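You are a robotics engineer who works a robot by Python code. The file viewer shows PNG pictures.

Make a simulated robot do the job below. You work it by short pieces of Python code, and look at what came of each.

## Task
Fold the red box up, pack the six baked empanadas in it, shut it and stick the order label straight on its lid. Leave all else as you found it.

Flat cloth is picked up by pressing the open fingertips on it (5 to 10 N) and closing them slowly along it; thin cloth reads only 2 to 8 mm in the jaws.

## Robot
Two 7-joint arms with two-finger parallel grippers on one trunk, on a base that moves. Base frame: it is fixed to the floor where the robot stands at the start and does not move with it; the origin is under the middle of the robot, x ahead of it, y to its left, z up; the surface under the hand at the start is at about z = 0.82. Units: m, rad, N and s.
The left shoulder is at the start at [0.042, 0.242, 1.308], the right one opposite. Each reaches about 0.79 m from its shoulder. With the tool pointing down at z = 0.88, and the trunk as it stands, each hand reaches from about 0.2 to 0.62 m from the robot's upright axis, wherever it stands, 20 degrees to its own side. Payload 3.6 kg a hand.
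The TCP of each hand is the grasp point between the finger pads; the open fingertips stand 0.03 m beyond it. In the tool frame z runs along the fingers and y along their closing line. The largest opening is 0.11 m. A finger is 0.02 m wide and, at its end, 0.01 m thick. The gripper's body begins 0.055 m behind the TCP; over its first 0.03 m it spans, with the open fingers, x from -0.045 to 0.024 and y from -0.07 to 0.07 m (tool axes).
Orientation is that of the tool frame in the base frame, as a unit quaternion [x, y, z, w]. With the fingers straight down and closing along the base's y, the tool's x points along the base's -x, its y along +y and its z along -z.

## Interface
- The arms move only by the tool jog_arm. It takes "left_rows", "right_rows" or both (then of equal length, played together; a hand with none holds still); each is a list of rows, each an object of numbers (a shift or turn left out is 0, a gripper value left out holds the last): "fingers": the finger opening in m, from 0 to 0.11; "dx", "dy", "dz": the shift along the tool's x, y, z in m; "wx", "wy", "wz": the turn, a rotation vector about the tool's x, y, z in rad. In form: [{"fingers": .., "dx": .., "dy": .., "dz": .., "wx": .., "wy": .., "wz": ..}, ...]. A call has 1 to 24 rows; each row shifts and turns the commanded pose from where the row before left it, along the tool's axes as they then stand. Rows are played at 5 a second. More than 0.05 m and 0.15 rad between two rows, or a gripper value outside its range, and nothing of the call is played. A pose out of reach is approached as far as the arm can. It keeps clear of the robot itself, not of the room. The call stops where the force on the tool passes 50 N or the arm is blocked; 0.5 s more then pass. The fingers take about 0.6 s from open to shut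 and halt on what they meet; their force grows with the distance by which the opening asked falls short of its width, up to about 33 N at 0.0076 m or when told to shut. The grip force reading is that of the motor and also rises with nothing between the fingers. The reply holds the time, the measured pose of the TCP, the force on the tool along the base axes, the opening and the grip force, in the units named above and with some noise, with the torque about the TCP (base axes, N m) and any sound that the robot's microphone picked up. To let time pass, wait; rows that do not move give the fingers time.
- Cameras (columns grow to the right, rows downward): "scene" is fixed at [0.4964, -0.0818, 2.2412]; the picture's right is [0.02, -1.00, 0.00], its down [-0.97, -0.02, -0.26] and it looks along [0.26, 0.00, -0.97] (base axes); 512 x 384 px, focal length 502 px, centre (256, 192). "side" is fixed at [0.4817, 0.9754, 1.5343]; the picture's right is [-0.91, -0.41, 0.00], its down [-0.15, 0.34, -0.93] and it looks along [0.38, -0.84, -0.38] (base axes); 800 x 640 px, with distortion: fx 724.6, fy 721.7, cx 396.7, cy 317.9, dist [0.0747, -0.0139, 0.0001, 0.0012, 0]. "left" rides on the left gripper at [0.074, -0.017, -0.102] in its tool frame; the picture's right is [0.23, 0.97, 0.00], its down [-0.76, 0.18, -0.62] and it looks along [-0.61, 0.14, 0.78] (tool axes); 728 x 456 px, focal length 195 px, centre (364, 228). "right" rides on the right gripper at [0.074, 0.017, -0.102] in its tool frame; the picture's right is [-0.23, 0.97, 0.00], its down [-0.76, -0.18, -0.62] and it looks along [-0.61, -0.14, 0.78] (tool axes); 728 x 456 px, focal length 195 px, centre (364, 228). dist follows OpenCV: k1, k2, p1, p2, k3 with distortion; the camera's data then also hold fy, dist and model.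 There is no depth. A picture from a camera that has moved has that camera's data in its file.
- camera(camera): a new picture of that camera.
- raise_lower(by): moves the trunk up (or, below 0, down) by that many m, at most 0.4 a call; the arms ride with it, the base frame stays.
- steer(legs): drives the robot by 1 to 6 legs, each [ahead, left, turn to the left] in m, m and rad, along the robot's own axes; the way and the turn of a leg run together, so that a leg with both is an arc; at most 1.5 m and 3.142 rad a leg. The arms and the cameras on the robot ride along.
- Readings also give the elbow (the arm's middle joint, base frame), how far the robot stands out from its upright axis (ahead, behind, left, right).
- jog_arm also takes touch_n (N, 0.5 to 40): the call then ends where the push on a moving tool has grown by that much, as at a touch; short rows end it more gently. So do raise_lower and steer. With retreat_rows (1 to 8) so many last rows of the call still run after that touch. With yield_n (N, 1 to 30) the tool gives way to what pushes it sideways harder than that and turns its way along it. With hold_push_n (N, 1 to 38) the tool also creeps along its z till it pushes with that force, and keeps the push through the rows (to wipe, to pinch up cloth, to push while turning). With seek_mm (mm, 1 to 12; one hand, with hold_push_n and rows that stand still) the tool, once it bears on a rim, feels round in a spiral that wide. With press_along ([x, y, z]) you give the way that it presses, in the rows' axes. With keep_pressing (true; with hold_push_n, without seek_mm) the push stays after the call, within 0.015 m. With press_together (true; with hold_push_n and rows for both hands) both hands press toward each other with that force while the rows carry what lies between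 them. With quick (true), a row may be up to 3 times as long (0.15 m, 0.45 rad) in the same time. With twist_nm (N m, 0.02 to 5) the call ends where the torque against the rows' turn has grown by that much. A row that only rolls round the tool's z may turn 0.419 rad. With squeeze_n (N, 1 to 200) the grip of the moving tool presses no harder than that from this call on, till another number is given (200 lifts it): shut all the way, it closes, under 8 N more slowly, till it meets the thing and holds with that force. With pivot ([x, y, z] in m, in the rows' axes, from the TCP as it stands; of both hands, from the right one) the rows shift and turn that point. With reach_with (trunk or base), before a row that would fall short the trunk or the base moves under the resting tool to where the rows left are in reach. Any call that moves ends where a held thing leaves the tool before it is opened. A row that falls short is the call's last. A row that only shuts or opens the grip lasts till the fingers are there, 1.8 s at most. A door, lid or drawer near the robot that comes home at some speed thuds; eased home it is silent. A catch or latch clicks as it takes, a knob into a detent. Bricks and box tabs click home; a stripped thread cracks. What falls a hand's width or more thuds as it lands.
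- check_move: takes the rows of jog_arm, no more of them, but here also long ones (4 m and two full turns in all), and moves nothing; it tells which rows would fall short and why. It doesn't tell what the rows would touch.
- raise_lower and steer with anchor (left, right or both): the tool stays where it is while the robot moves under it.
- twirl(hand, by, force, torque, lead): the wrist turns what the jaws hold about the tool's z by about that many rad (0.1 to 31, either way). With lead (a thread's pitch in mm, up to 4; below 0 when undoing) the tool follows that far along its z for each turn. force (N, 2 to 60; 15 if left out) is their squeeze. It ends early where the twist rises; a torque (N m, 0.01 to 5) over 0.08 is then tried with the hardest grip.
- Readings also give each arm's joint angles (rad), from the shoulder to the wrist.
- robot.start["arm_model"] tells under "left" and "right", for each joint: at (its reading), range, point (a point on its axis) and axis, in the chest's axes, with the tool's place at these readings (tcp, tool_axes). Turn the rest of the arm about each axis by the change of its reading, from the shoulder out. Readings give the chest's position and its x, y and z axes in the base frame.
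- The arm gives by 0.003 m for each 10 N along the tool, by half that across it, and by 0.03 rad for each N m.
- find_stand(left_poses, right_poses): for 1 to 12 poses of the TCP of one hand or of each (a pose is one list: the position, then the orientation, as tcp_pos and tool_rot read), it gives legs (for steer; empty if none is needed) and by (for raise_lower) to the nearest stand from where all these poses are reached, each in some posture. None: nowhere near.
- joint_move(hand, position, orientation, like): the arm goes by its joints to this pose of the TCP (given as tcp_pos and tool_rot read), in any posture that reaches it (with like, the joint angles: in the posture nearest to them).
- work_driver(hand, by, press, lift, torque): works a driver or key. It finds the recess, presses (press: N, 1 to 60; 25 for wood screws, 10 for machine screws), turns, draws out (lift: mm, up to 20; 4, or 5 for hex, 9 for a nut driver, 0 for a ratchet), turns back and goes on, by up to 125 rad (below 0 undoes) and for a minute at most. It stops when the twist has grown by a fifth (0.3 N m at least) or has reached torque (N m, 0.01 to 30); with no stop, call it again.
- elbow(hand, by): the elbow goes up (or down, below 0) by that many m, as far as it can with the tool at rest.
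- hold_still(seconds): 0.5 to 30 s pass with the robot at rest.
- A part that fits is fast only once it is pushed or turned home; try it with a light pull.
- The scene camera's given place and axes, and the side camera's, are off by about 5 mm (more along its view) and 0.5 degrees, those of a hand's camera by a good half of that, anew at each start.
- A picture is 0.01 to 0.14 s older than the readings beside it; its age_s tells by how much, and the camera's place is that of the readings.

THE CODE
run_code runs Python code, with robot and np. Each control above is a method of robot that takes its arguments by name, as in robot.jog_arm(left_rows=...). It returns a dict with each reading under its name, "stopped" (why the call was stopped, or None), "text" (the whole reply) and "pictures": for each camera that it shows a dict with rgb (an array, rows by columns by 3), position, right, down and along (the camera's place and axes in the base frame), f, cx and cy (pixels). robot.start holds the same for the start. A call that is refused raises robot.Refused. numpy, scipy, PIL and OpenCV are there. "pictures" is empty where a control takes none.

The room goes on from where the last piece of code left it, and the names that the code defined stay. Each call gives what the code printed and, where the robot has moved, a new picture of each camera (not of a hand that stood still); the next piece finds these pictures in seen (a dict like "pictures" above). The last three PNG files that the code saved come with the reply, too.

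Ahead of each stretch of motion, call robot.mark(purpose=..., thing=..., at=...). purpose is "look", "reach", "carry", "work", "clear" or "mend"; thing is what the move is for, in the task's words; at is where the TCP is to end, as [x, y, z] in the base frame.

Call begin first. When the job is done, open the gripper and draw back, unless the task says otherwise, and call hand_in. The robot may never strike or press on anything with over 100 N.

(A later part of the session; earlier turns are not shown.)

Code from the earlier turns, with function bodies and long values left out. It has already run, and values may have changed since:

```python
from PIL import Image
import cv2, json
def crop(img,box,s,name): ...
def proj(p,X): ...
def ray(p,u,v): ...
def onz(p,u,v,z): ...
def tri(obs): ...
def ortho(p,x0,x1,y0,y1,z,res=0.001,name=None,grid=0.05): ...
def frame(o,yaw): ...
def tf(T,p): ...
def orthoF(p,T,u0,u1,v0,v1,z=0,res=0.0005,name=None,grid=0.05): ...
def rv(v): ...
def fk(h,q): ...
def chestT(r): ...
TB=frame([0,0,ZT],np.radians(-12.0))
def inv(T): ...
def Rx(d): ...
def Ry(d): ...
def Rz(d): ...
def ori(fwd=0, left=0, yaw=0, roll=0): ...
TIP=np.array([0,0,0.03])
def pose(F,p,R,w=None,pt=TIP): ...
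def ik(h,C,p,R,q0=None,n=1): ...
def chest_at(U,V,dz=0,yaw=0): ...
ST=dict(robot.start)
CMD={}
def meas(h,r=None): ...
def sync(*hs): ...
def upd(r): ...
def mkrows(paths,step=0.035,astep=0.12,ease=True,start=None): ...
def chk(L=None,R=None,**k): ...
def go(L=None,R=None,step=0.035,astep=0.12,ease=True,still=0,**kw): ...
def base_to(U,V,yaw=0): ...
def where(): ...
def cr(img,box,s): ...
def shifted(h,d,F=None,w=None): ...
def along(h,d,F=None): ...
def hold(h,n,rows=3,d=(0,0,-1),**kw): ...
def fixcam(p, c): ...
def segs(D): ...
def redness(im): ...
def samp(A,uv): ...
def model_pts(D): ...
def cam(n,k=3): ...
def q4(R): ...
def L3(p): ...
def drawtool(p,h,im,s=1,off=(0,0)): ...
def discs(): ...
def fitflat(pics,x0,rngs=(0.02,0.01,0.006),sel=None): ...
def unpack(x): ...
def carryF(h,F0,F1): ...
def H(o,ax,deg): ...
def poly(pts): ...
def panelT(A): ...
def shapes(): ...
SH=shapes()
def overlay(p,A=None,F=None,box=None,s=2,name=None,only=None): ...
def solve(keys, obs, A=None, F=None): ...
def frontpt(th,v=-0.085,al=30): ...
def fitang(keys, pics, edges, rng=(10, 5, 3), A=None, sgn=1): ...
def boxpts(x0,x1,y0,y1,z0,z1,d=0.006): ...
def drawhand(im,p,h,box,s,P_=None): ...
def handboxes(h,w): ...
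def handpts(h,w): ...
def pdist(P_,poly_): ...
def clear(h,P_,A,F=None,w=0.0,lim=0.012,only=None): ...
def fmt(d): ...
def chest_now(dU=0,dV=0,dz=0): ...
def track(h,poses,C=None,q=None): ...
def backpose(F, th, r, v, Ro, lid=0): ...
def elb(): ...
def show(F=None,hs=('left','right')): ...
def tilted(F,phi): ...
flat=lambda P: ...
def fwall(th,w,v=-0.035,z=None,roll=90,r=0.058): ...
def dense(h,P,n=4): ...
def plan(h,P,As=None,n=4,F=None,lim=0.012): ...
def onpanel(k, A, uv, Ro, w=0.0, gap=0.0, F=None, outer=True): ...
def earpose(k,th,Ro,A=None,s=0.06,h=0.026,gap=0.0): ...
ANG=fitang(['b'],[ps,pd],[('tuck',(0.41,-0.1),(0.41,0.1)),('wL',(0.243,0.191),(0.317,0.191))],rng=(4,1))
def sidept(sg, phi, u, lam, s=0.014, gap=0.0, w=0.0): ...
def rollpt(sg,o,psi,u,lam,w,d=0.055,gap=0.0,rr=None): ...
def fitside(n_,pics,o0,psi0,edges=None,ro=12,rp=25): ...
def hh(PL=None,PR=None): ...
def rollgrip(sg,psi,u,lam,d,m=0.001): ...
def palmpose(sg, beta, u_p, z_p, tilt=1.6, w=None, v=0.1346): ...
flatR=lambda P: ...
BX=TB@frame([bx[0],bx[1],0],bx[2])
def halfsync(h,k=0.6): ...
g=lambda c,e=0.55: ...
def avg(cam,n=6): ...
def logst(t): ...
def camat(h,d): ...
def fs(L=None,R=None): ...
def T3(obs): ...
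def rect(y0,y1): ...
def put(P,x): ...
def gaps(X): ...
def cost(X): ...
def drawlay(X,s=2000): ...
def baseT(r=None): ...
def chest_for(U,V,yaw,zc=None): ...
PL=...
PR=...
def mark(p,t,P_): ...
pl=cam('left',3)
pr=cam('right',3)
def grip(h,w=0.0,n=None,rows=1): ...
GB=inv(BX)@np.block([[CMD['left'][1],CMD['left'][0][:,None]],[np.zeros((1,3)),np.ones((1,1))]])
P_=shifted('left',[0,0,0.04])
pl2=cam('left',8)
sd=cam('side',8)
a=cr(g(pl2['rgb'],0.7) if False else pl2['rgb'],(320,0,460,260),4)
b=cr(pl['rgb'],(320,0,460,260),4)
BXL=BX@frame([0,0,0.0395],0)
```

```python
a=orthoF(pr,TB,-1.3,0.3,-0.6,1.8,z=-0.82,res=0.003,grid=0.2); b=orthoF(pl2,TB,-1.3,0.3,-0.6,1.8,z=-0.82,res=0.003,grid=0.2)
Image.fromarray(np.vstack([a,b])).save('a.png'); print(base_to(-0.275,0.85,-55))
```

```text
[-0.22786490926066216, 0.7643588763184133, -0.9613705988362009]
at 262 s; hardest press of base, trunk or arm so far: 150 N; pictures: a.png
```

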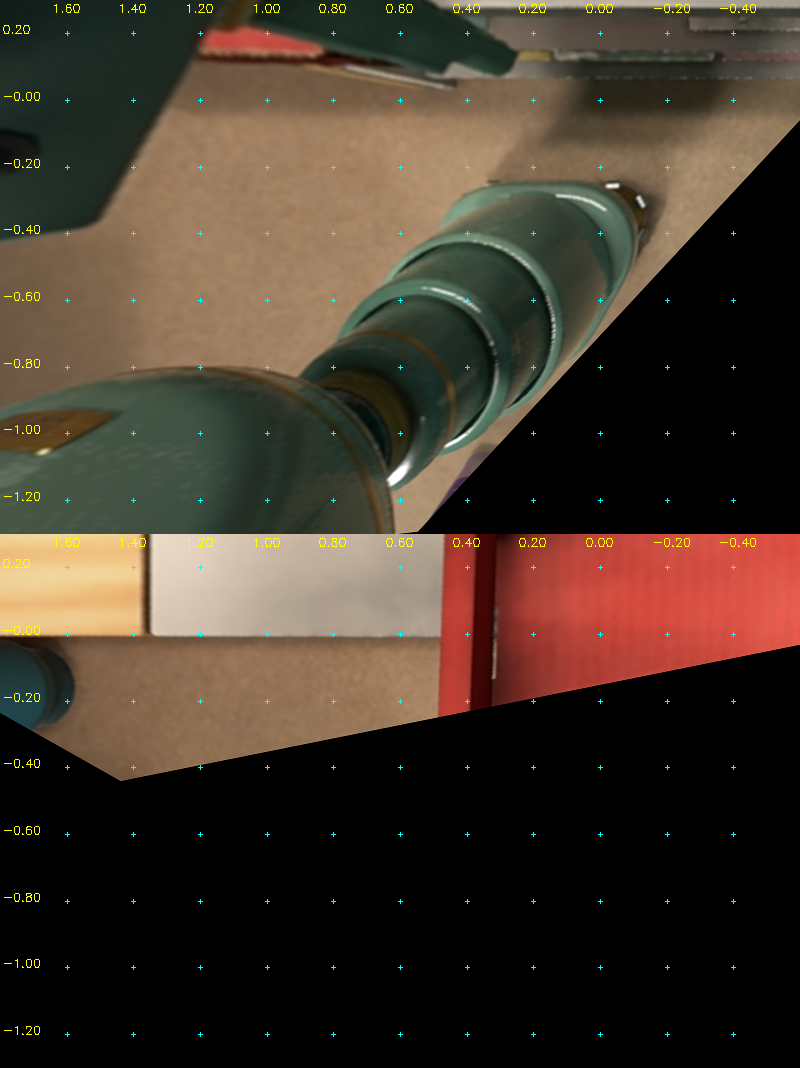

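```python
def steer_to(U,V,yaw,**kw):
    B0_=baseT(); leg=base_to(U,V,yaw); r=upd(robot.steer(legs=[leg],**kw)); T=baseT()@inv(B0_)
    for h in ('left','right'):
        if kw.get('anchor') in (h,'both'): continue
        CMD[h]=(tf(T,CMD[h][0]),T[:3,:3]@CMD[h][1])
    b=inv(TB)@baseT(); print('base',np.round(b[:2,3],3),round(np.degrees(np.arctan2(b[1,0],b[0,0])),1)); return r
NB=TB@frame([0.14,0.62,0],0); Tg=NB@GB
robot.mark(purpose='carry',thing='red box',at=[float(x) for x in Tg[:3,3]])
r=steer_to(-0.275,0.85,-55); show()
```

```text
base [-0.278  0.855] -54.6
left tip [0.1388 0.5389 0.0717] z [-0.  0. -1.] err [ 2.6  0.2 -0.3] 0.005 F [-0.4 -0.2 -1.1] T [ 0.11 -0.09  0.  ] w 0.009 g 21.1 q [ 1.54  0.57 -1.69  1.62  1.93 -1.65  1.53] elb [ 0.3   0.39 -0.01]
right tip [-0.3112  0.3842  0.1989] z [-0. -0. -1.] err [ 2.6 -3.8 -1.1] 0.002 F [-0.   0.1  0.7] T [-0.03 -0.01  0.02] w 0.04 g 0.0 q [ 1.09  1.17 -0.8   2.28  2.44 -2.39  0.88] elb [ 0.15 -0.52 -0.05]
t 267.8 stopped None ['cut short: leg 1']
at 268 s; hardest press of base, trunk or arm so far: 150 N; pictures: scene, right, left, side
```

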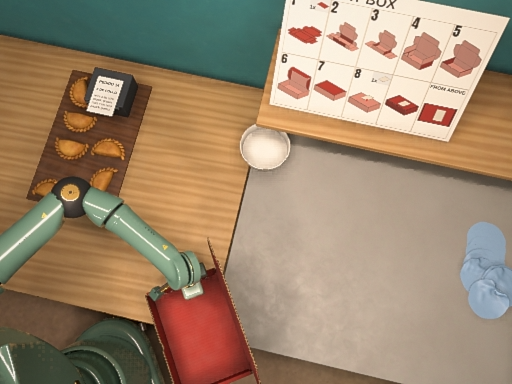

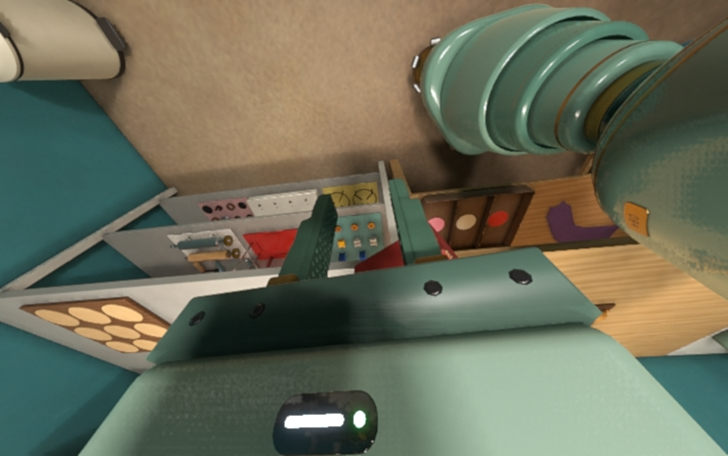

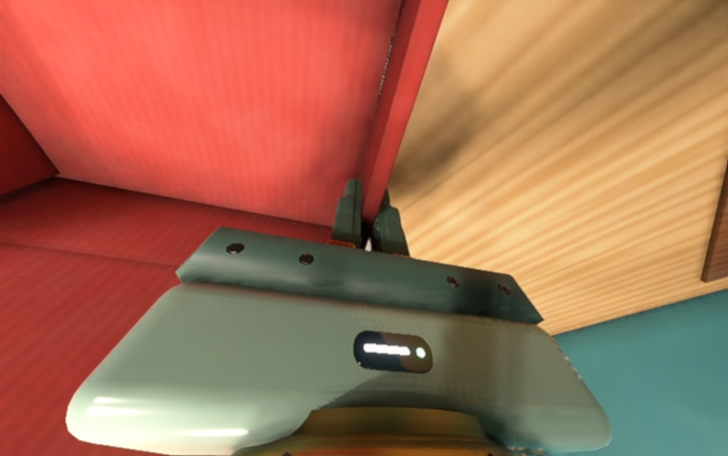

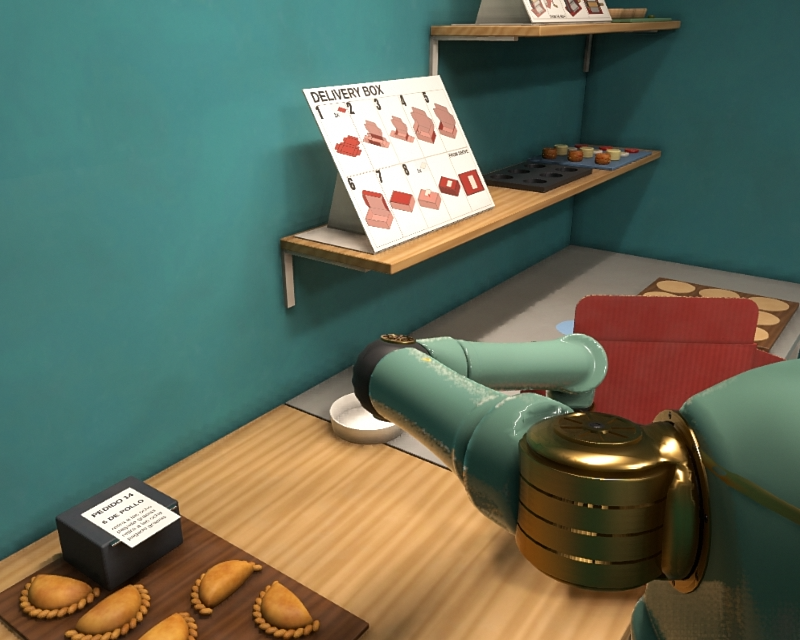

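```python
print([l for l in ST['text'].split('\n') if not l.startswith(('left_','right_'))])
sync()
C=chestT(ST); pp,RR,pts,axs=fk('left',ST['left_joint angles']); print(np.round(tf(inv(TB),tf(C,pts)),3), np.round(tf(inv(TB),tf(C,pp)),3), np.round(tf(inv(TB),ST['left_elbow']),3))
def armpts(h,q,C=None):
    C=chestT(ST) if C is None else C; pp,RR,pts,axs=fk(h,q); W=tf(C,pts); tcp=tf(C,pp); z=C[:3,:3]@RR[:,2]
    segs=[(W[1],W[3],0.052),(W[3],W[5],0.042),(W[5],tcp-0.13*z,0.042)]
    return np.vstack([np.c_[np.linspace(a,b,20),np.full(20,r_)] for a,b,r_ in segs])
def armclear(h,q,A,F,C=None,only=('lid','tuck','wL','wR')):
    X=armpts(h,q,C); T=panelT(A); return {k:round(float((pdist(tf(inv(F@T[k]),X[:,:3]),SH[k])-X[:,3]).min())*1000) for k in only}
for (U,V,yw) in [(0.14,0.62,0),(0.19,0.62,0),(0.19,0.64,0),(0.17,0.63,-10)]:
    F_=TB@frame([U,V,0],np.radians(yw)); print(U,V,yw)
    for k,P_ in {'pinch':pose(F_,[0.03,0.1335,0.032],ori()),'fL':pose(F_,[-0.046,0.06,0.006],ori(0,0,0,-90)),'fR':pose(F_,[-0.046,-0.06,0.006],ori(0,0,0,-90)),'bL':pose(F_,[0.034,0.087,0.006],ori()),'bR':pose(F_,[0.034,-0.087,0.006],ori()),'bRup':pose(F_,[0.034,-0.087,0.10],ori())}.items():
        e,q,el=ik('left',C,P_[0],P_[1],ST['left_joint angles'],1); print('  ',k,'%.4f'%e,np.round(q,2),np.round(tf(inv(TB),el),2),armclear('left',q,ANG,F_))
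```

```text
['t: 267.8', 'trunk travel left (down, up): [-0.335, 0.429]', 'robot x, y, heading: [0.2824, 0.4839, -1.162]', 'stands out: [0.553, 0.285, 0.455, 0.594]', 'chest position: [0.3011, 0.4419, 1.2208]', 'chest axes: [[0.3955, -0.9108, -0.1186], [0.9173, 0.3983, 0.0001], [0.0472, -0.1088, 0.9929]]', 'hardest press of base, trunk or arm so far: 150 N', 'stops so far: 1', 'cut short: leg 1']
[[-0.098  0.903  0.399]
 [-0.043  0.943  0.399]
 [ 0.044  0.909  0.387]
 [ 0.234  0.804  0.353]
 [ 0.222  0.711  0.331]
 [ 0.139  0.537  0.292]
 [ 0.139  0.538  0.237]] [0.139 0.538 0.102] [0.234 0.805 0.352]
0.14 0.62 0
   pinch 0.0000 [ 1.46  1.23 -1.87  2.22  1.6  -1.45  2.44] [0.26 1.01 0.36] {'lid': 37, 'tuck': 42, 'wL': 34, 'wR': 230}
   fL 0.0000 [ 1.33  0.87 -1.77  2.13  1.56 -1.55  1.18] [0.26 0.9  0.31] {'lid': 51, 'tuck': 53, 'wL': 36, 'wR': 199}
   fR 0.0000 [ 1.36  0.55 -1.69  1.69  1.72 -1.58  1.05] [0.22 0.81 0.31] {'lid': 26, 'tuck': 19, 'wL': 26, 'wR': 124}
   bL 0.0000 [ 1.42  1.06 -1.85  2.04  1.6  -1.4   2.43] [0.27 0.96 0.34] {'lid': 20, 'tuck': 22, 'wL': 14, 'wR': 184}
   bR 0.0000 [ 1.46  0.54 -1.78  1.41  1.83 -1.45  2.29] [0.23 0.8  0.33] {'lid': 17, 'tuck': 2, 'wL': 27, 'wR': 40}
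   bRup 0.0000 [ 1.66  0.6  -1.78  1.55  2.03 -1.6   2.39] [0.24 0.81 0.39] {'lid': 39, 'tuck': 19, 'wL': 82, 'wR': 48}
0.19 0.62 0
   pinch 0.0000 [ 1.46  1.27 -1.83  2.08  1.67 -1.42  2.23] [0.26 1.02 0.36] {'lid': 37, 'tuck': 44, 'wL': 36, 'wR': 230}
   fL 0.0000 [ 1.32  0.96 -1.72  2.03  1.6  -1.52  0.98] [0.26 0.93 0.32] {'lid': 76, 'tuck': 78, 'wL': 64, 'wR': 199}
   fR 0.0001 [ 1.36  0.61 -1.65  1.6   1.74 -1.56  0.89] [0.23 0.82 0.31] {'lid': 58, 'tuck': 56, 'wL': 54, 'wR': 124}
   bL 0.0000 [ 1.42  1.1  -1.81  1.91  1.67 -1.38  2.23] [0.27 0.97 0.35] {'lid': 30, 'tuck': 33, 'wL': 29, 'wR': 184}
   bR 0.0000 [ 1.45  0.56 -1.74  1.27  1.87 -1.45  2.11] [0.23 0.8  0.33] {'lid': 30, 'tuck': 37, 'wL': 51, 'wR': 40}
   bRup 0.0000 [ 1.65  0.62 -1.76  1.41  2.05 -1.62  2.22] [0.24 0.82 0.38] {'lid': 39, 'tuck': 39, 'wL': 91, 'wR': 48}
0.19 0.64 0
   pinch 0.0000 [ 1.45  1.33 -1.83  2.12  1.65 -1.41  2.21] [0.25 1.04 0.37] {'lid': 37, 'tuck': 44, 'wL': 36, 'wR': 230}
   fL 0.0000 [ 1.31  1.01 -1.73  2.09  1.58 -1.5   0.98] [0.26 0.95 0.32] {'lid': 76, 'tuck': 78, 'wL': 64, 'wR': 199}
   fR 0.0000 [ 1.35  0.67 -1.66  1.69  1.72 -1.56  0.91] [0.24 0.84 0.31] {'lid': 53, 'tuck': 50, 'wL': 50, 'wR': 124}
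   bL 0.0001 [ 1.41  1.16 -1.82  1.96  1.64 -1.37  2.22] [0.26 0.99 0.35] {'lid': 30, 'tuck': 33, 'wL': 29, 'wR': 184}
   bR 0.0001 [ 1.45  0.63 -1.75  1.36  1.85 -1.44  2.15] [0.24 0.82 0.33] {'lid': 30, 'tuck': 33, 'wL': 47, 'wR': 40}
   bRup 0.0000 [ 1.65  0.69 -1.77  1.5   2.04 -1.61  2.25] [0.25 0.83 0.38] {'lid': 39, 'tuck': 38, 'wL': 89, 'wR': 48}
0.17 0.63 -10
   pinch 0.0001 [ 1.45  1.28 -1.81  2.07  1.67 -1.42  2.04] [0.26 1.02 0.36] {'lid': 37, 'tuck': 44, 'wL': 36, 'wR': 230}
   fL 0.0000 [ 1.3   0.99 -1.72  2.1   1.57 -1.52  0.84] [0.26 0.94 0.32] {'lid': 92, 'tuck': 93, 'wL': 83, 'wR': 199}
   fR 0.0000 [ 1.35  0.63 -1.67  1.74  1.7  -1.58  0.84] [0.23 0.83 0.31] {'lid': 69, 'tuck': 67, 'wL': 63, 'wR': 124}
   bL 0.0000 [ 1.41  1.1  -1.8   1.93  1.66 -1.38  2.07] [0.26 0.97 0.35] {'lid': 30, 'tuck': 40, 'wL': 38, 'wR': 184}
   bR 0.0000 [ 1.45  0.57 -1.75  1.4   1.83 -1.46  2.08] [0.23 0.81 0.33] {'lid': 30, 'tuck': 40, 'wL': 57, 'wR': 40}
   bRup 0.0001 [ 1.65  0.63 -1.76  1.54  2.03 -1.62  2.18] [0.24 0.82 0.38] {'lid': 39, 'tuck': 39, 'wL': 96, 'wR': 48}
at 268 s; hardest press of base, trunk or arm so far: 150 N; pictures: none, as the robot has not moved
```

```python
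NB=TB@frame([0.185,0.615,0],0); Tg=NB@GB
def boxhand(F,dz): T=F@GB; return (T[:3,3]+np.array([0,0,dz]),T[:3,:3],None)
P=[boxhand(TB@frame([0.14,0.54,0],np.radians(-22)),0.038),boxhand(TB@frame([0.18,0.608,0],np.radians(-2)),0.024),boxhand(NB,0.007)]
tr=track('left',dense('left',P,3)); print([round(t[0],4) for t in tr],np.round(tr[-1][1],2))
mark('carry','red box',boxhand(NB,0))
r=go(P,step=[0.035,0.03,0.012],astep=0.1); show(NB,['left'])
r=go([boxhand(NB,-0.004)],step=0.003,ease=False,touch_n=3); show(NB,['left'])
```

```text
[np.float64(0.0), np.float64(0.0), np.float64(0.0), np.float64(0.0), np.float64(0.0), np.float64(0.0), np.float64(0.0001), np.float64(0.0001), np.float64(0.0001)] [ 1.48  1.26 -1.82  2.09  1.69 -1.44  2.26]
left tip [0.0306 0.1349 0.0396] z [-0.  0. -1.] err [0.6 1.3 0.6] 0.004 F [ 0.1 -0.1 -1.5] T [0.14 0.03 0.01] w 0.009 g 20.8 q [ 1.46  1.26 -1.8   2.09  1.7  -1.45  2.26] elb [ 0.14  0.53 -0.02]
t 270.7 stopped None []
left tip [0.0302 0.1331 0.0326] z [-0.01 -0.   -1.  ] err [0. 0. 0.] 0.0 F [ 0.6  0.  -0.7] T [-0.04  0.09  0.02] w 0.009 g 20.2 q [ 1.44  1.26 -1.8   2.08  1.68 -1.43  2.25] elb [ 0.14  0.53 -0.02]
t 272.1 stopped stopped in row 4 (left hand): the force on the tool changed by as much as was asked; the commanded pose now lies on the row's line, as far along as the tool got ["stopped in row 4 (left hand): the force on the tool changed by as much as was asked; the commanded pose now lies on the row's line, as far along as the tool got"]
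at 272 s; hardest press of base, trunk or arm so far: 150 N; pictures: scene, left, side
```

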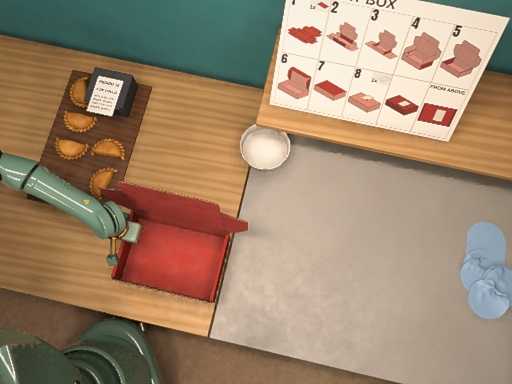

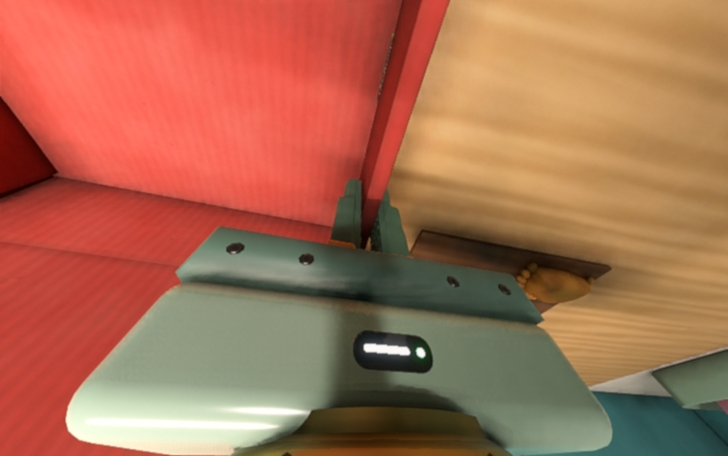

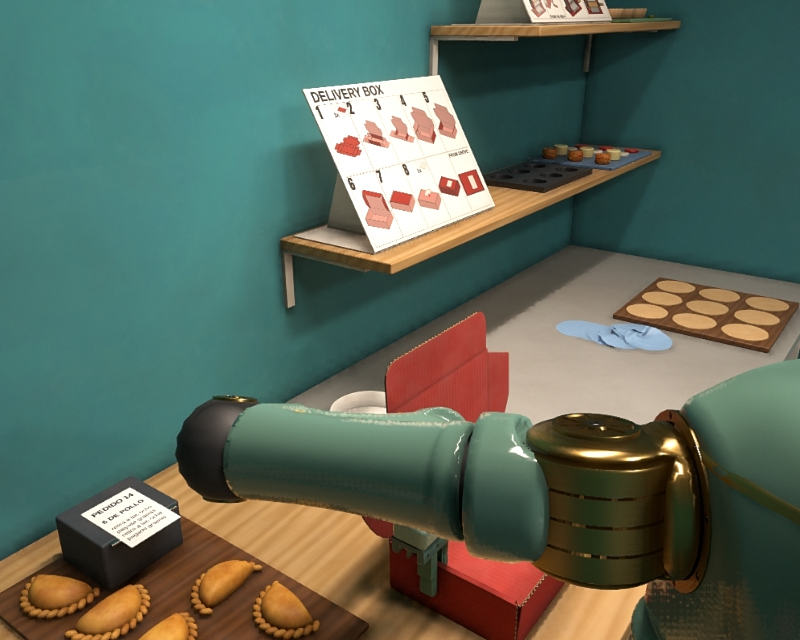

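```python
BX0=BX.copy(); BX=NB.copy()
def plan2(h,P,n=4,lim=0.02,A=None):
    A=A or ANG; D_=dense(h,P,n); tr=track(h,D_); Ci=inv(chestT(ST))
    for i,x in enumerate(P):
        c={}; ac=9999
        for j in range(i*n,(i+1)*n):
            for k,d in clear(h,D_[j],A,BX,lim=lim).items(): c[k]=min(d,c.get(k,9))
            ac=min(ac,min(armclear(h,tr[j][1],A,BX).values()))
        e=max(t[0] for t in tr[i*n:(i+1)*n]); _,q,el=tr[(i+1)*n-1]
        print(i,'tip',np.round(tf(inv(TB),x[0]+x[1]@TIP),3),'e %.4f'%e,np.round(q,2),'elb',np.round(tf(Ci,tf(TB,el)),2),'arm',ac,{k:round(d*1000) for k,d in c.items()})
CMD['left']=(CMD['left'][0],(NB@GB)[:3,:3])
P=[pose(BX,[0.03,0.1335,0.085],ori()),pose(TB,[0.21,0.79,0.105],ori(0,0,0,-15),0.084),pose(TB,[0.245,0.92,0.10],ori(0,0,0,-62)),pose(TB,[0.305,1.013,0.075],ori(0,0,0,-90))]
plan2('left',P)
sc=cam('scene',4); overlay(sc,box=(90,160,270,320),s=5,name='a.png')
```

```text
0 tip [0.215 0.748 0.085] e 0.0000 [ 1.56  1.3  -1.76  2.16  1.84 -1.59  2.3 ] elb [ 0.13  0.54 -0.01] arm 37 {'fin:ebL': 0, 'fin:oL': 0, 'fin:rL': 0, 'fin:iL': 0}
1 tip [0.21  0.79  0.105] e 0.0000 [ 1.58  1.46 -1.74  2.28  1.87 -1.64  2.02] elb [ 0.08  0.55 -0.  ] arm 43 {'fin:ebL': 17, 'fin:oL': 15, 'fin:rL': 10, 'fin:iL': 13}
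2 tip [0.245 0.92  0.1  ] e 0.0001 [ 1.58  1.92 -1.79  2.3   1.84 -1.55  0.73] elb [-0.06  0.54 -0.01] arm 46 {}
3 tip [0.305 1.013 0.075] e 0.0000 [ 1.66  2.07 -1.91  2.02  1.85 -1.47 -0.23] elb [-0.1   0.53 -0.02] arm 103 {}
at 272 s; hardest press of base, trunk or arm so far: 150 N; pictures: a.png
```

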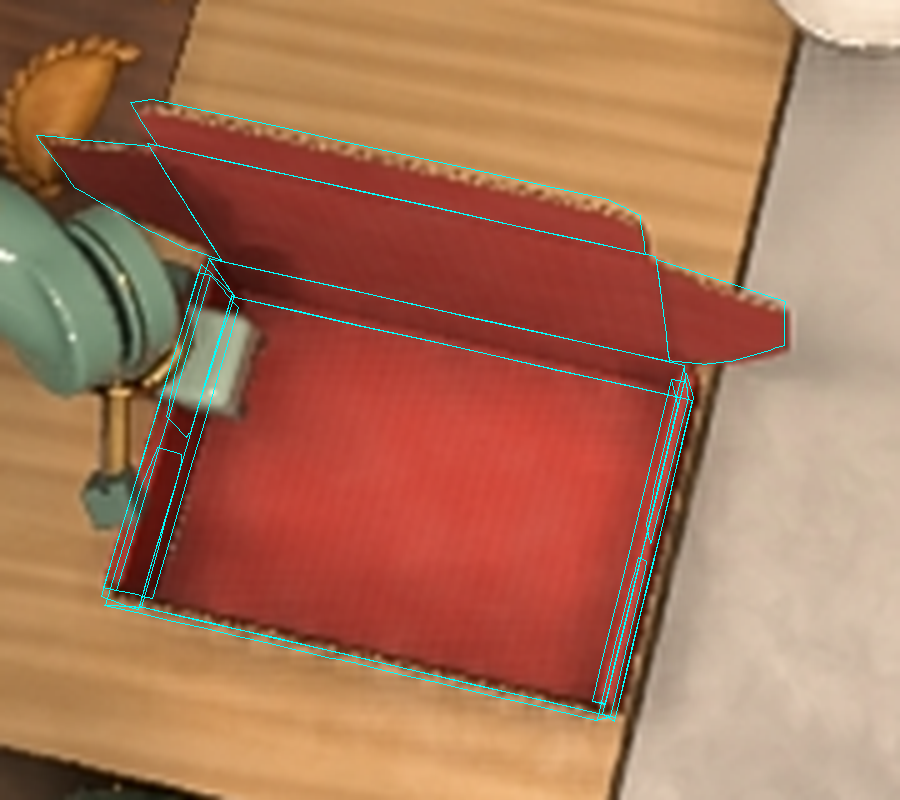

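```python
mark('clear','red box',P[0]); grip('left',0.035)
mark('reach','empanada',pose(TB,[0.305,1.013,0.008],ori(0,0,0,-90)))
r=go(P,step=[0.03,0.04,0.045,0.04],astep=0.14); show(TB,['left'])
pl=cam('left',6); PE={'E1h':pl}
orthoF(pl,TB,0.24,0.70,0.80,1.10,z=0.012,res=0.0004,name='a.png',grid=0.02)
Image.fromarray(cr(pl['rgb'],(150,0,650,300),3)).save('b.png')
```

```text
left tip [0.3059 1.013  0.0723] z [ 0. -0. -1.] err [ 0.8  0.1 -2.7] 0.004 F [ 0.1 -1.6 -0.1] T [-0.02 -0.    0.01] w 0.0839 g 0.1 q [ 1.65  2.07 -1.9   2.02  1.84 -1.45 -0.24] elb [-0.11  0.53 -0.02]
t 276.0 stopped None []
at 276 s; hardest press of base, trunk or arm so far: 150 N; pictures: scene, left, side, a.png, b.png
```

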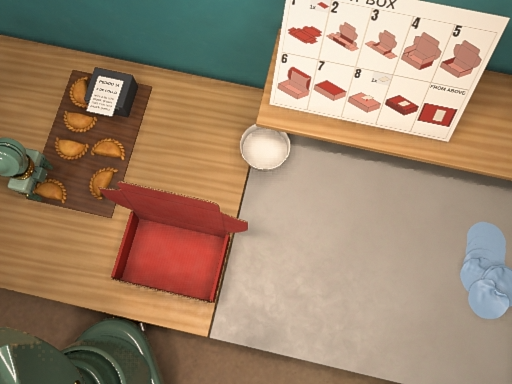

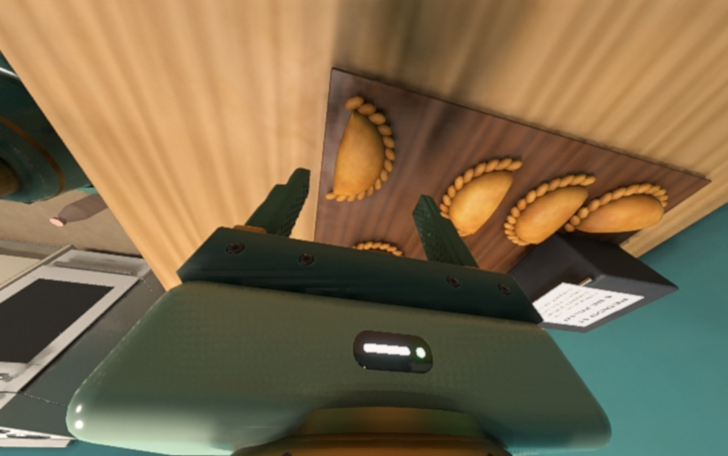

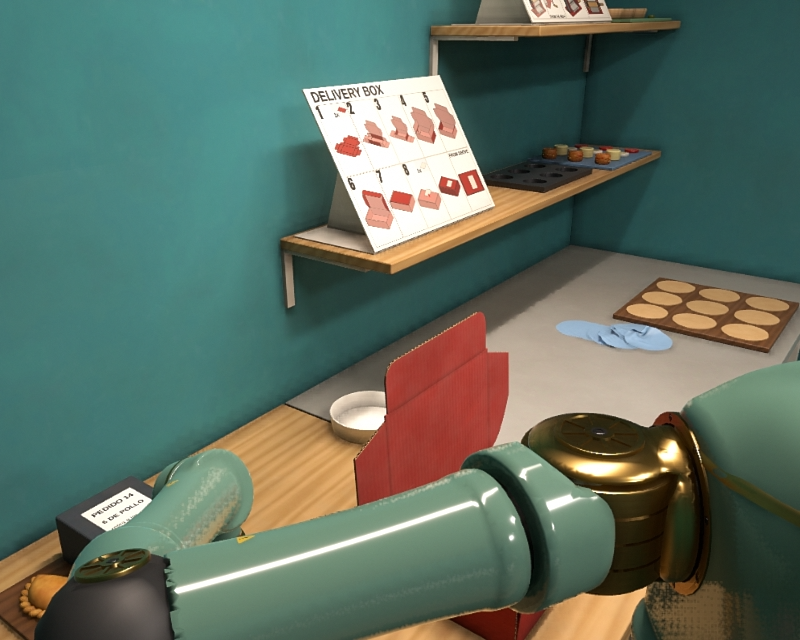

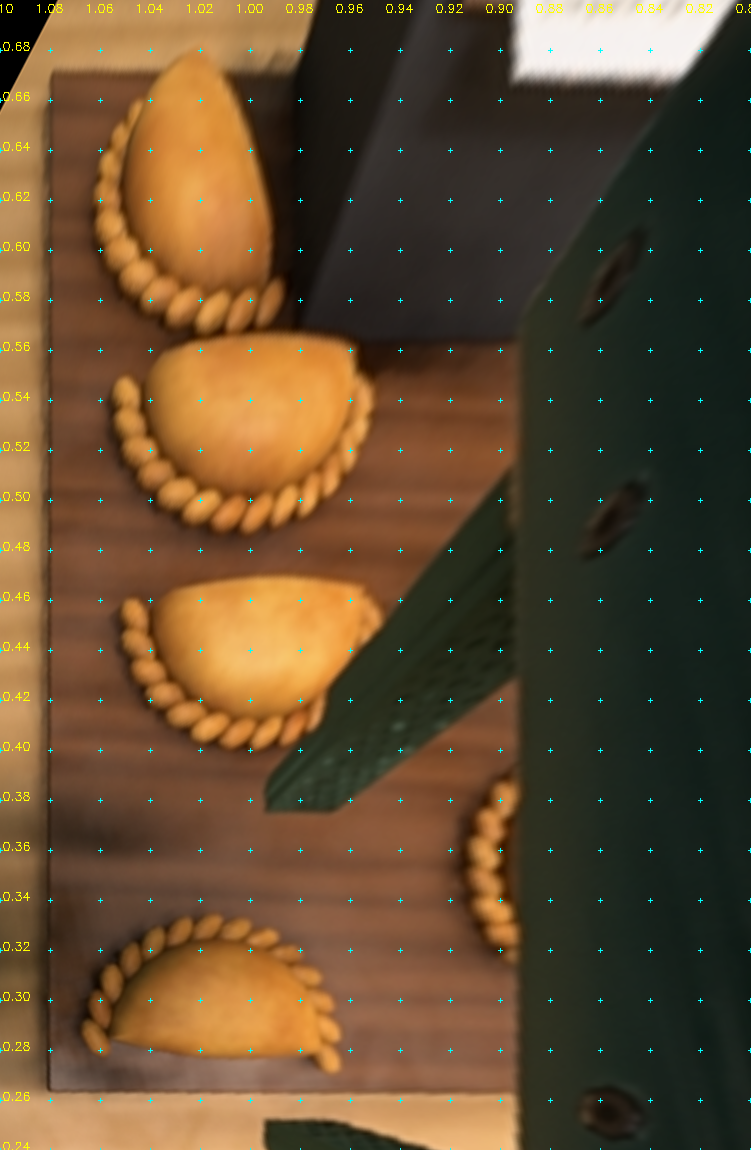

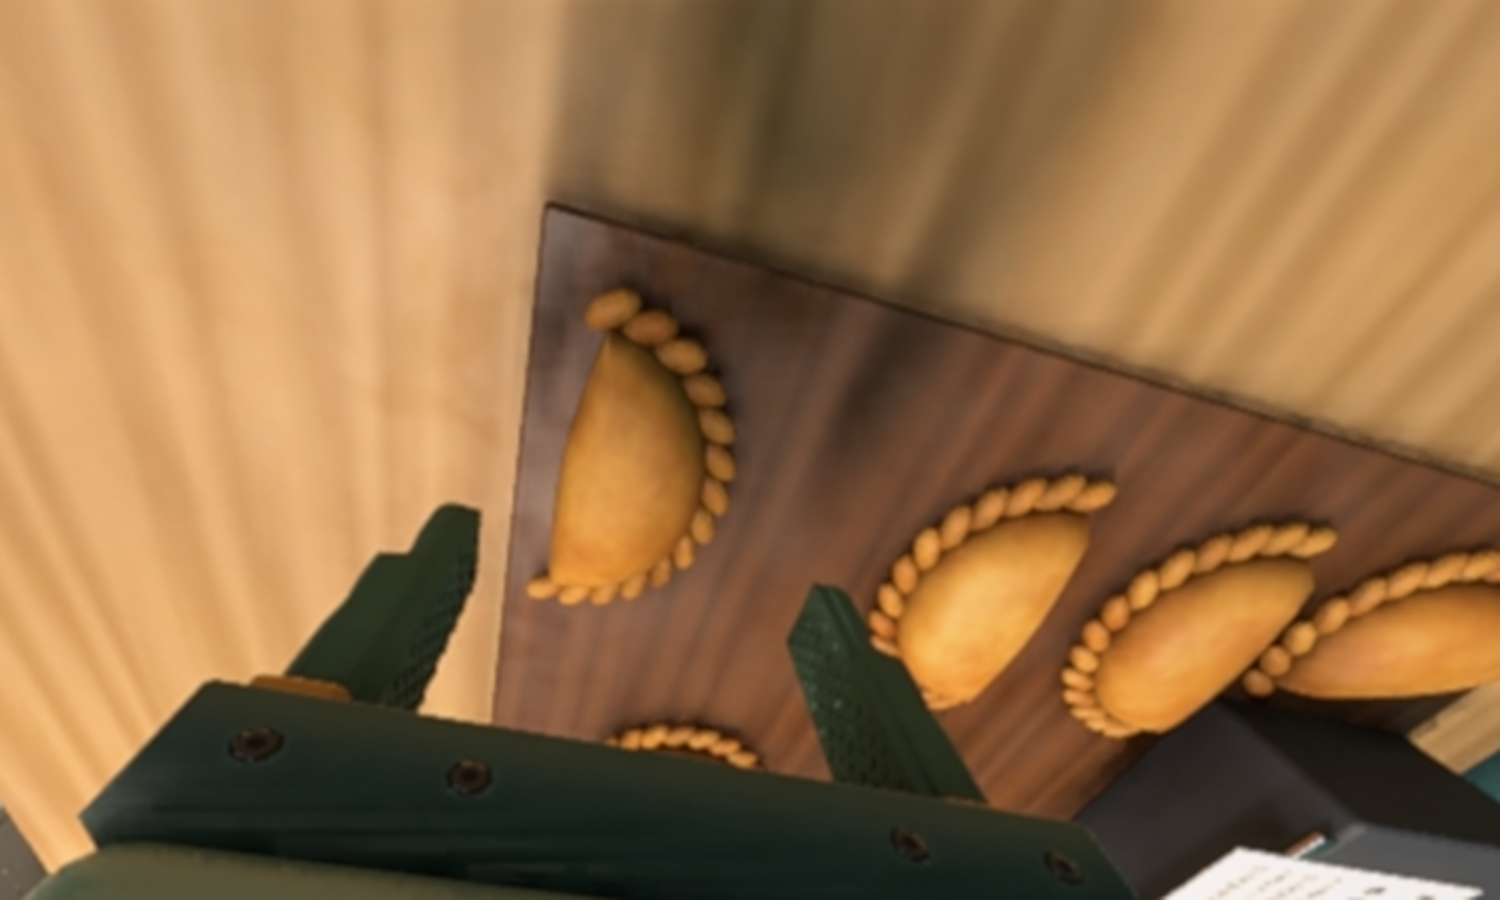

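```python
im=orthoF(pl,TB,0.26,0.35,0.95,1.08,z=0.012,res=0.0001,grid=None)
f_=im.astype(float); m=((f_[...,0]>125)&(f_[...,0]-f_[...,2]>75)&(f_[...,1]>70)).astype(np.uint8)
m[-60:]=0; m=cv2.morphologyEx(m,cv2.MORPH_OPEN,np.ones((9,9),np.uint8))
n_,lab,st,_=cv2.connectedComponentsWithStats(cv2.morphologyEx(m,cv2.MORPH_CLOSE,np.ones((41,41),np.uint8))); k=1+np.argmax(st[1:,4]); cs,_=cv2.findContours((lab==k).astype(np.uint8),cv2.RETR_EXTERNAL,cv2.CHAIN_APPROX_NONE)
c_=cs[0][:,0]; im2=orthoF(pl,TB,0.26,0.35,0.95,1.08,z=0.012,res=0.0001,grid=0.01); cv2.drawContours(im2,cs,-1,(0,0,255),1); Image.fromarray(im2).save('a.png')
UV=np.c_[0.35-c_[:,1]*1e-4,1.08-c_[:,0]*1e-4]; print(UV.min(0),UV.max(0))
```

```text
[0.2697 0.95  ] [0.3345 1.0533]
at 276 s; hardest press of base, trunk or arm so far: 150 N; pictures: a.png
```

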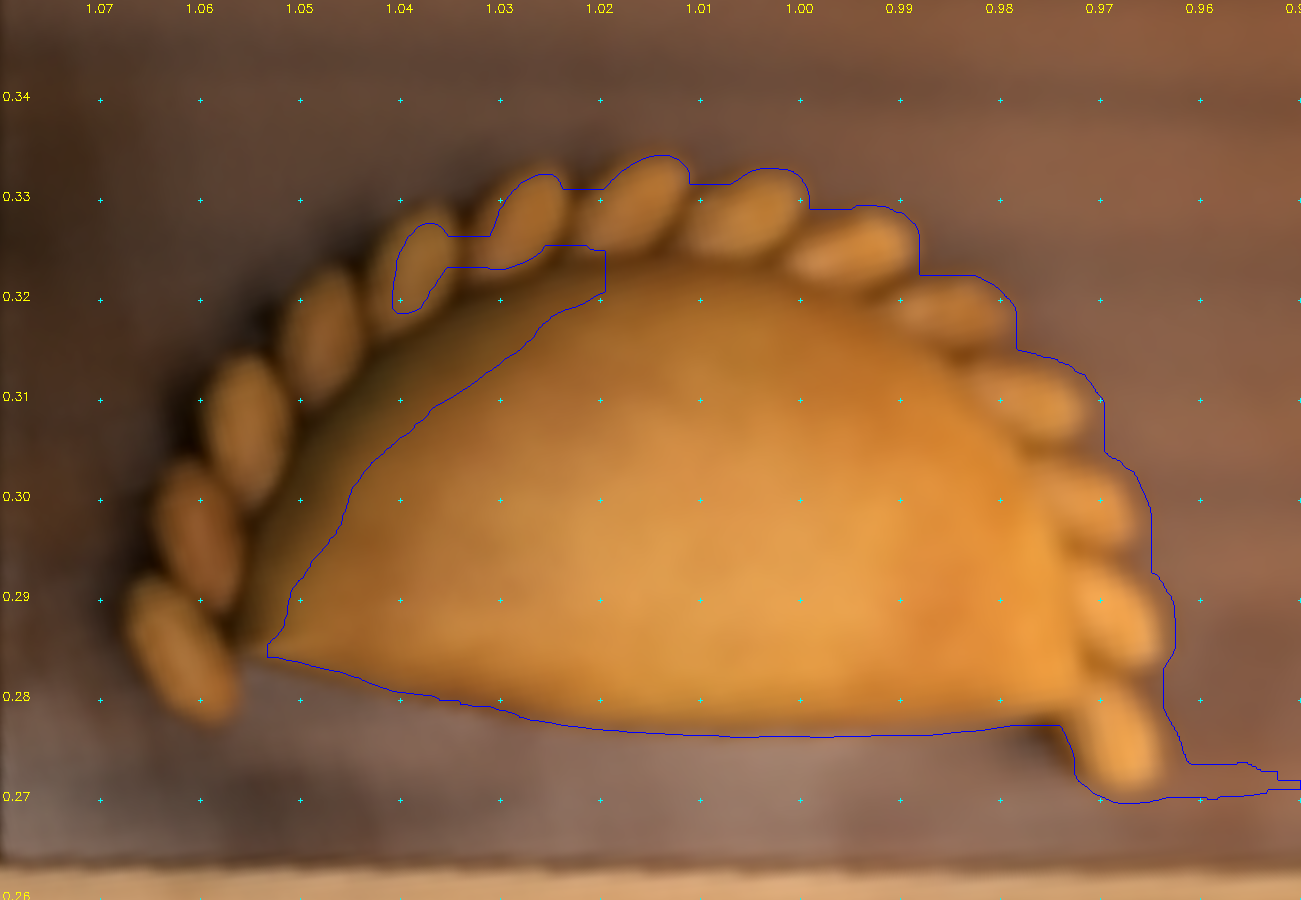

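```python
e1=[0.3058,1.0125]; R_=ori(0,0,0,-94)
r=go([pose(TB,e1+[0.045],R_,0.078),pose(TB,e1+[0.016],R_)],step=[0.025,0.018]); 
r=go([pose(TB,e1+[0.0],R_)],step=0.003,ease=False,touch_n=3); show(TB,['left'])
pl=cam('left',4); Image.fromarray(cr(pl['rgb'],(250,60,500,280),4)).save('a.png')
```

```text
left tip [0.3064 1.0118 0.0078] z [ 0.  0. -1.] err [0. 0. 0.] 0.0 F [-0.  1.  3.] T [ 0.03 -0.04  0.05] w 0.0777 g 0.2 q [ 1.74  1.97 -2.19  1.91  1.68 -1.22 -0.35] elb [-0.07  0.54 -0.03]
t 278.7 stopped stopped in row 5 (left hand): the force on the tool changed by as much as was asked; the commanded pose now lies on the row's line, as far along as the tool got ["stopped in row 5 (left hand): the force on the tool changed by as much as was asked; the commanded pose now lies on the row's line, as far along as the tool got"]
at 279 s; hardest press of base, trunk or arm so far: 150 N; pictures: scene, left, side, a.png
```

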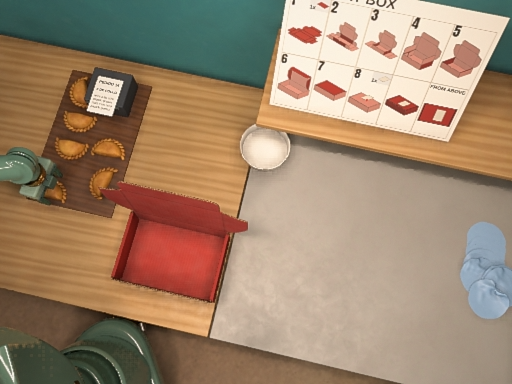

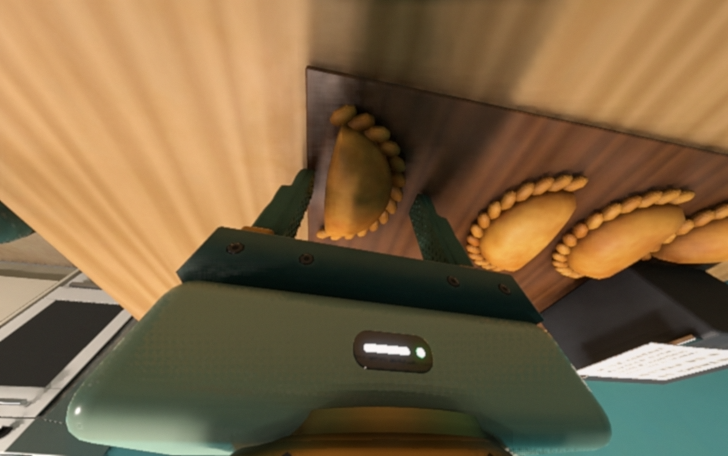

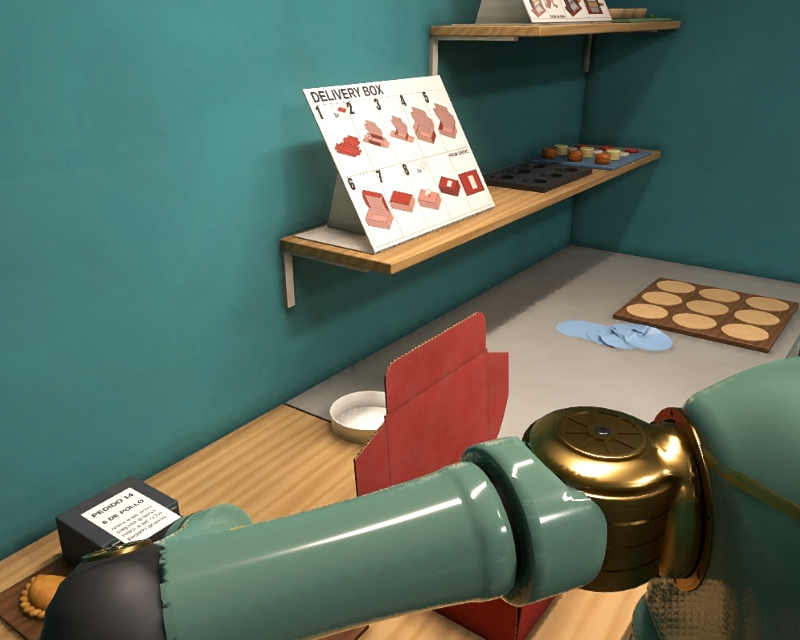

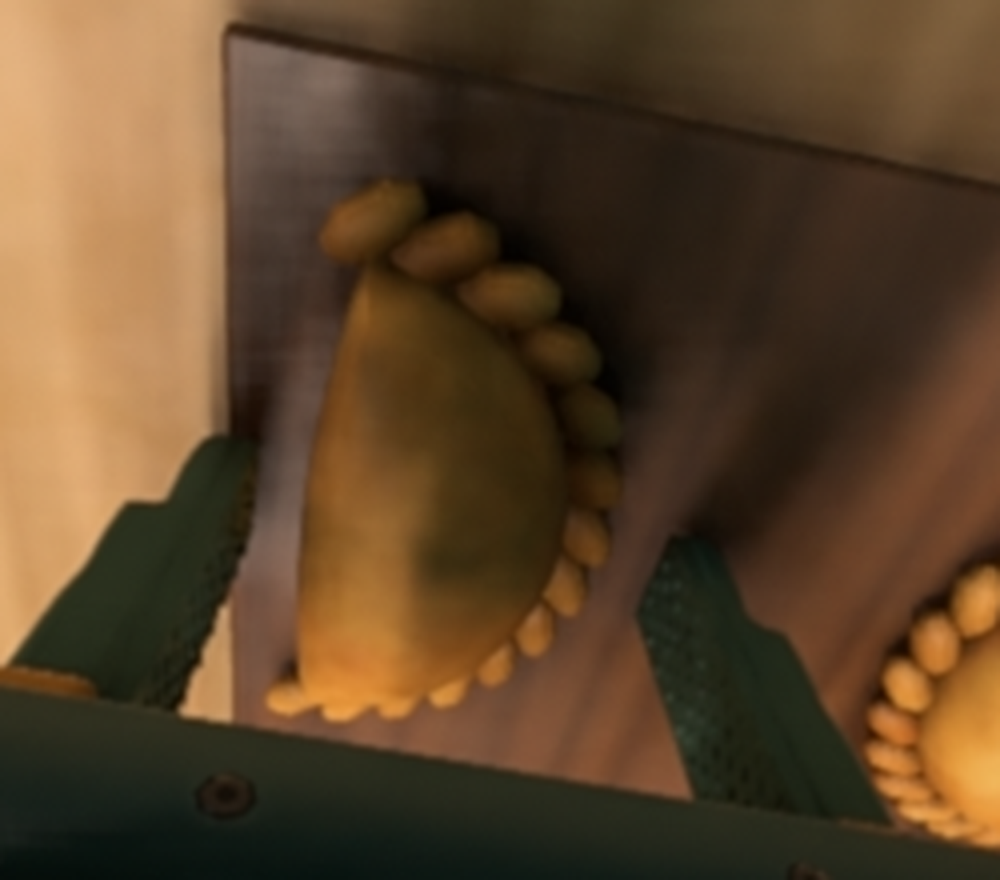

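```python
ZB=0.008
CMD['left']=(meas('left')[0]-np.array([0,0,0.0007]),TB[:3,:3]@R_)
r=go([pose(TB,e1+[ZB+0.002],R_,0.07)],ease=False)
r=grip('left',0.0,6); show(TB,['left'])
mark('carry','empanada',pose(BX,[-0.0475,0.069,0.008],ori(0,0,0,-90)))
r=go([pose(TB,[0.302,1.008,0.04],R_)],step=0.015,still=2); show(TB,['left'])
pl=cam('left',4); Image.fromarray(cr(pl['rgb'],(250,60,500,280),4)).save('a.png')
```

```text
left tip [0.3048 1.0127 0.011 ] z [-0. -0. -1.] err [-1.   0.2  1. ] 0.003 F [ 0.1 -1.4  1.3] T [-0.04  0.   -0.02] w 0.0497 g 5.5 q [ 1.73  1.98 -2.17  1.92  1.69 -1.23 -0.35] elb [-0.08  0.54 -0.03]
t 281.5 stopped None []
left tip [0.3013 1.0085 0.0425] z [-0.  0. -1.] err [-0.7  0.5  2.5] 0.003 F [-0.6 -1.2 -0.2] T [0.   0.   0.01] w 0.0458 g 4.2 q [ 1.68  2.02 -2.04  1.99  1.75 -1.34 -0.3 ] elb [-0.09  0.53 -0.02]
t 282.9 stopped None []
at 283 s; hardest press of base, trunk or arm so far: 150 N; pictures: scene, left, side, a.png
```

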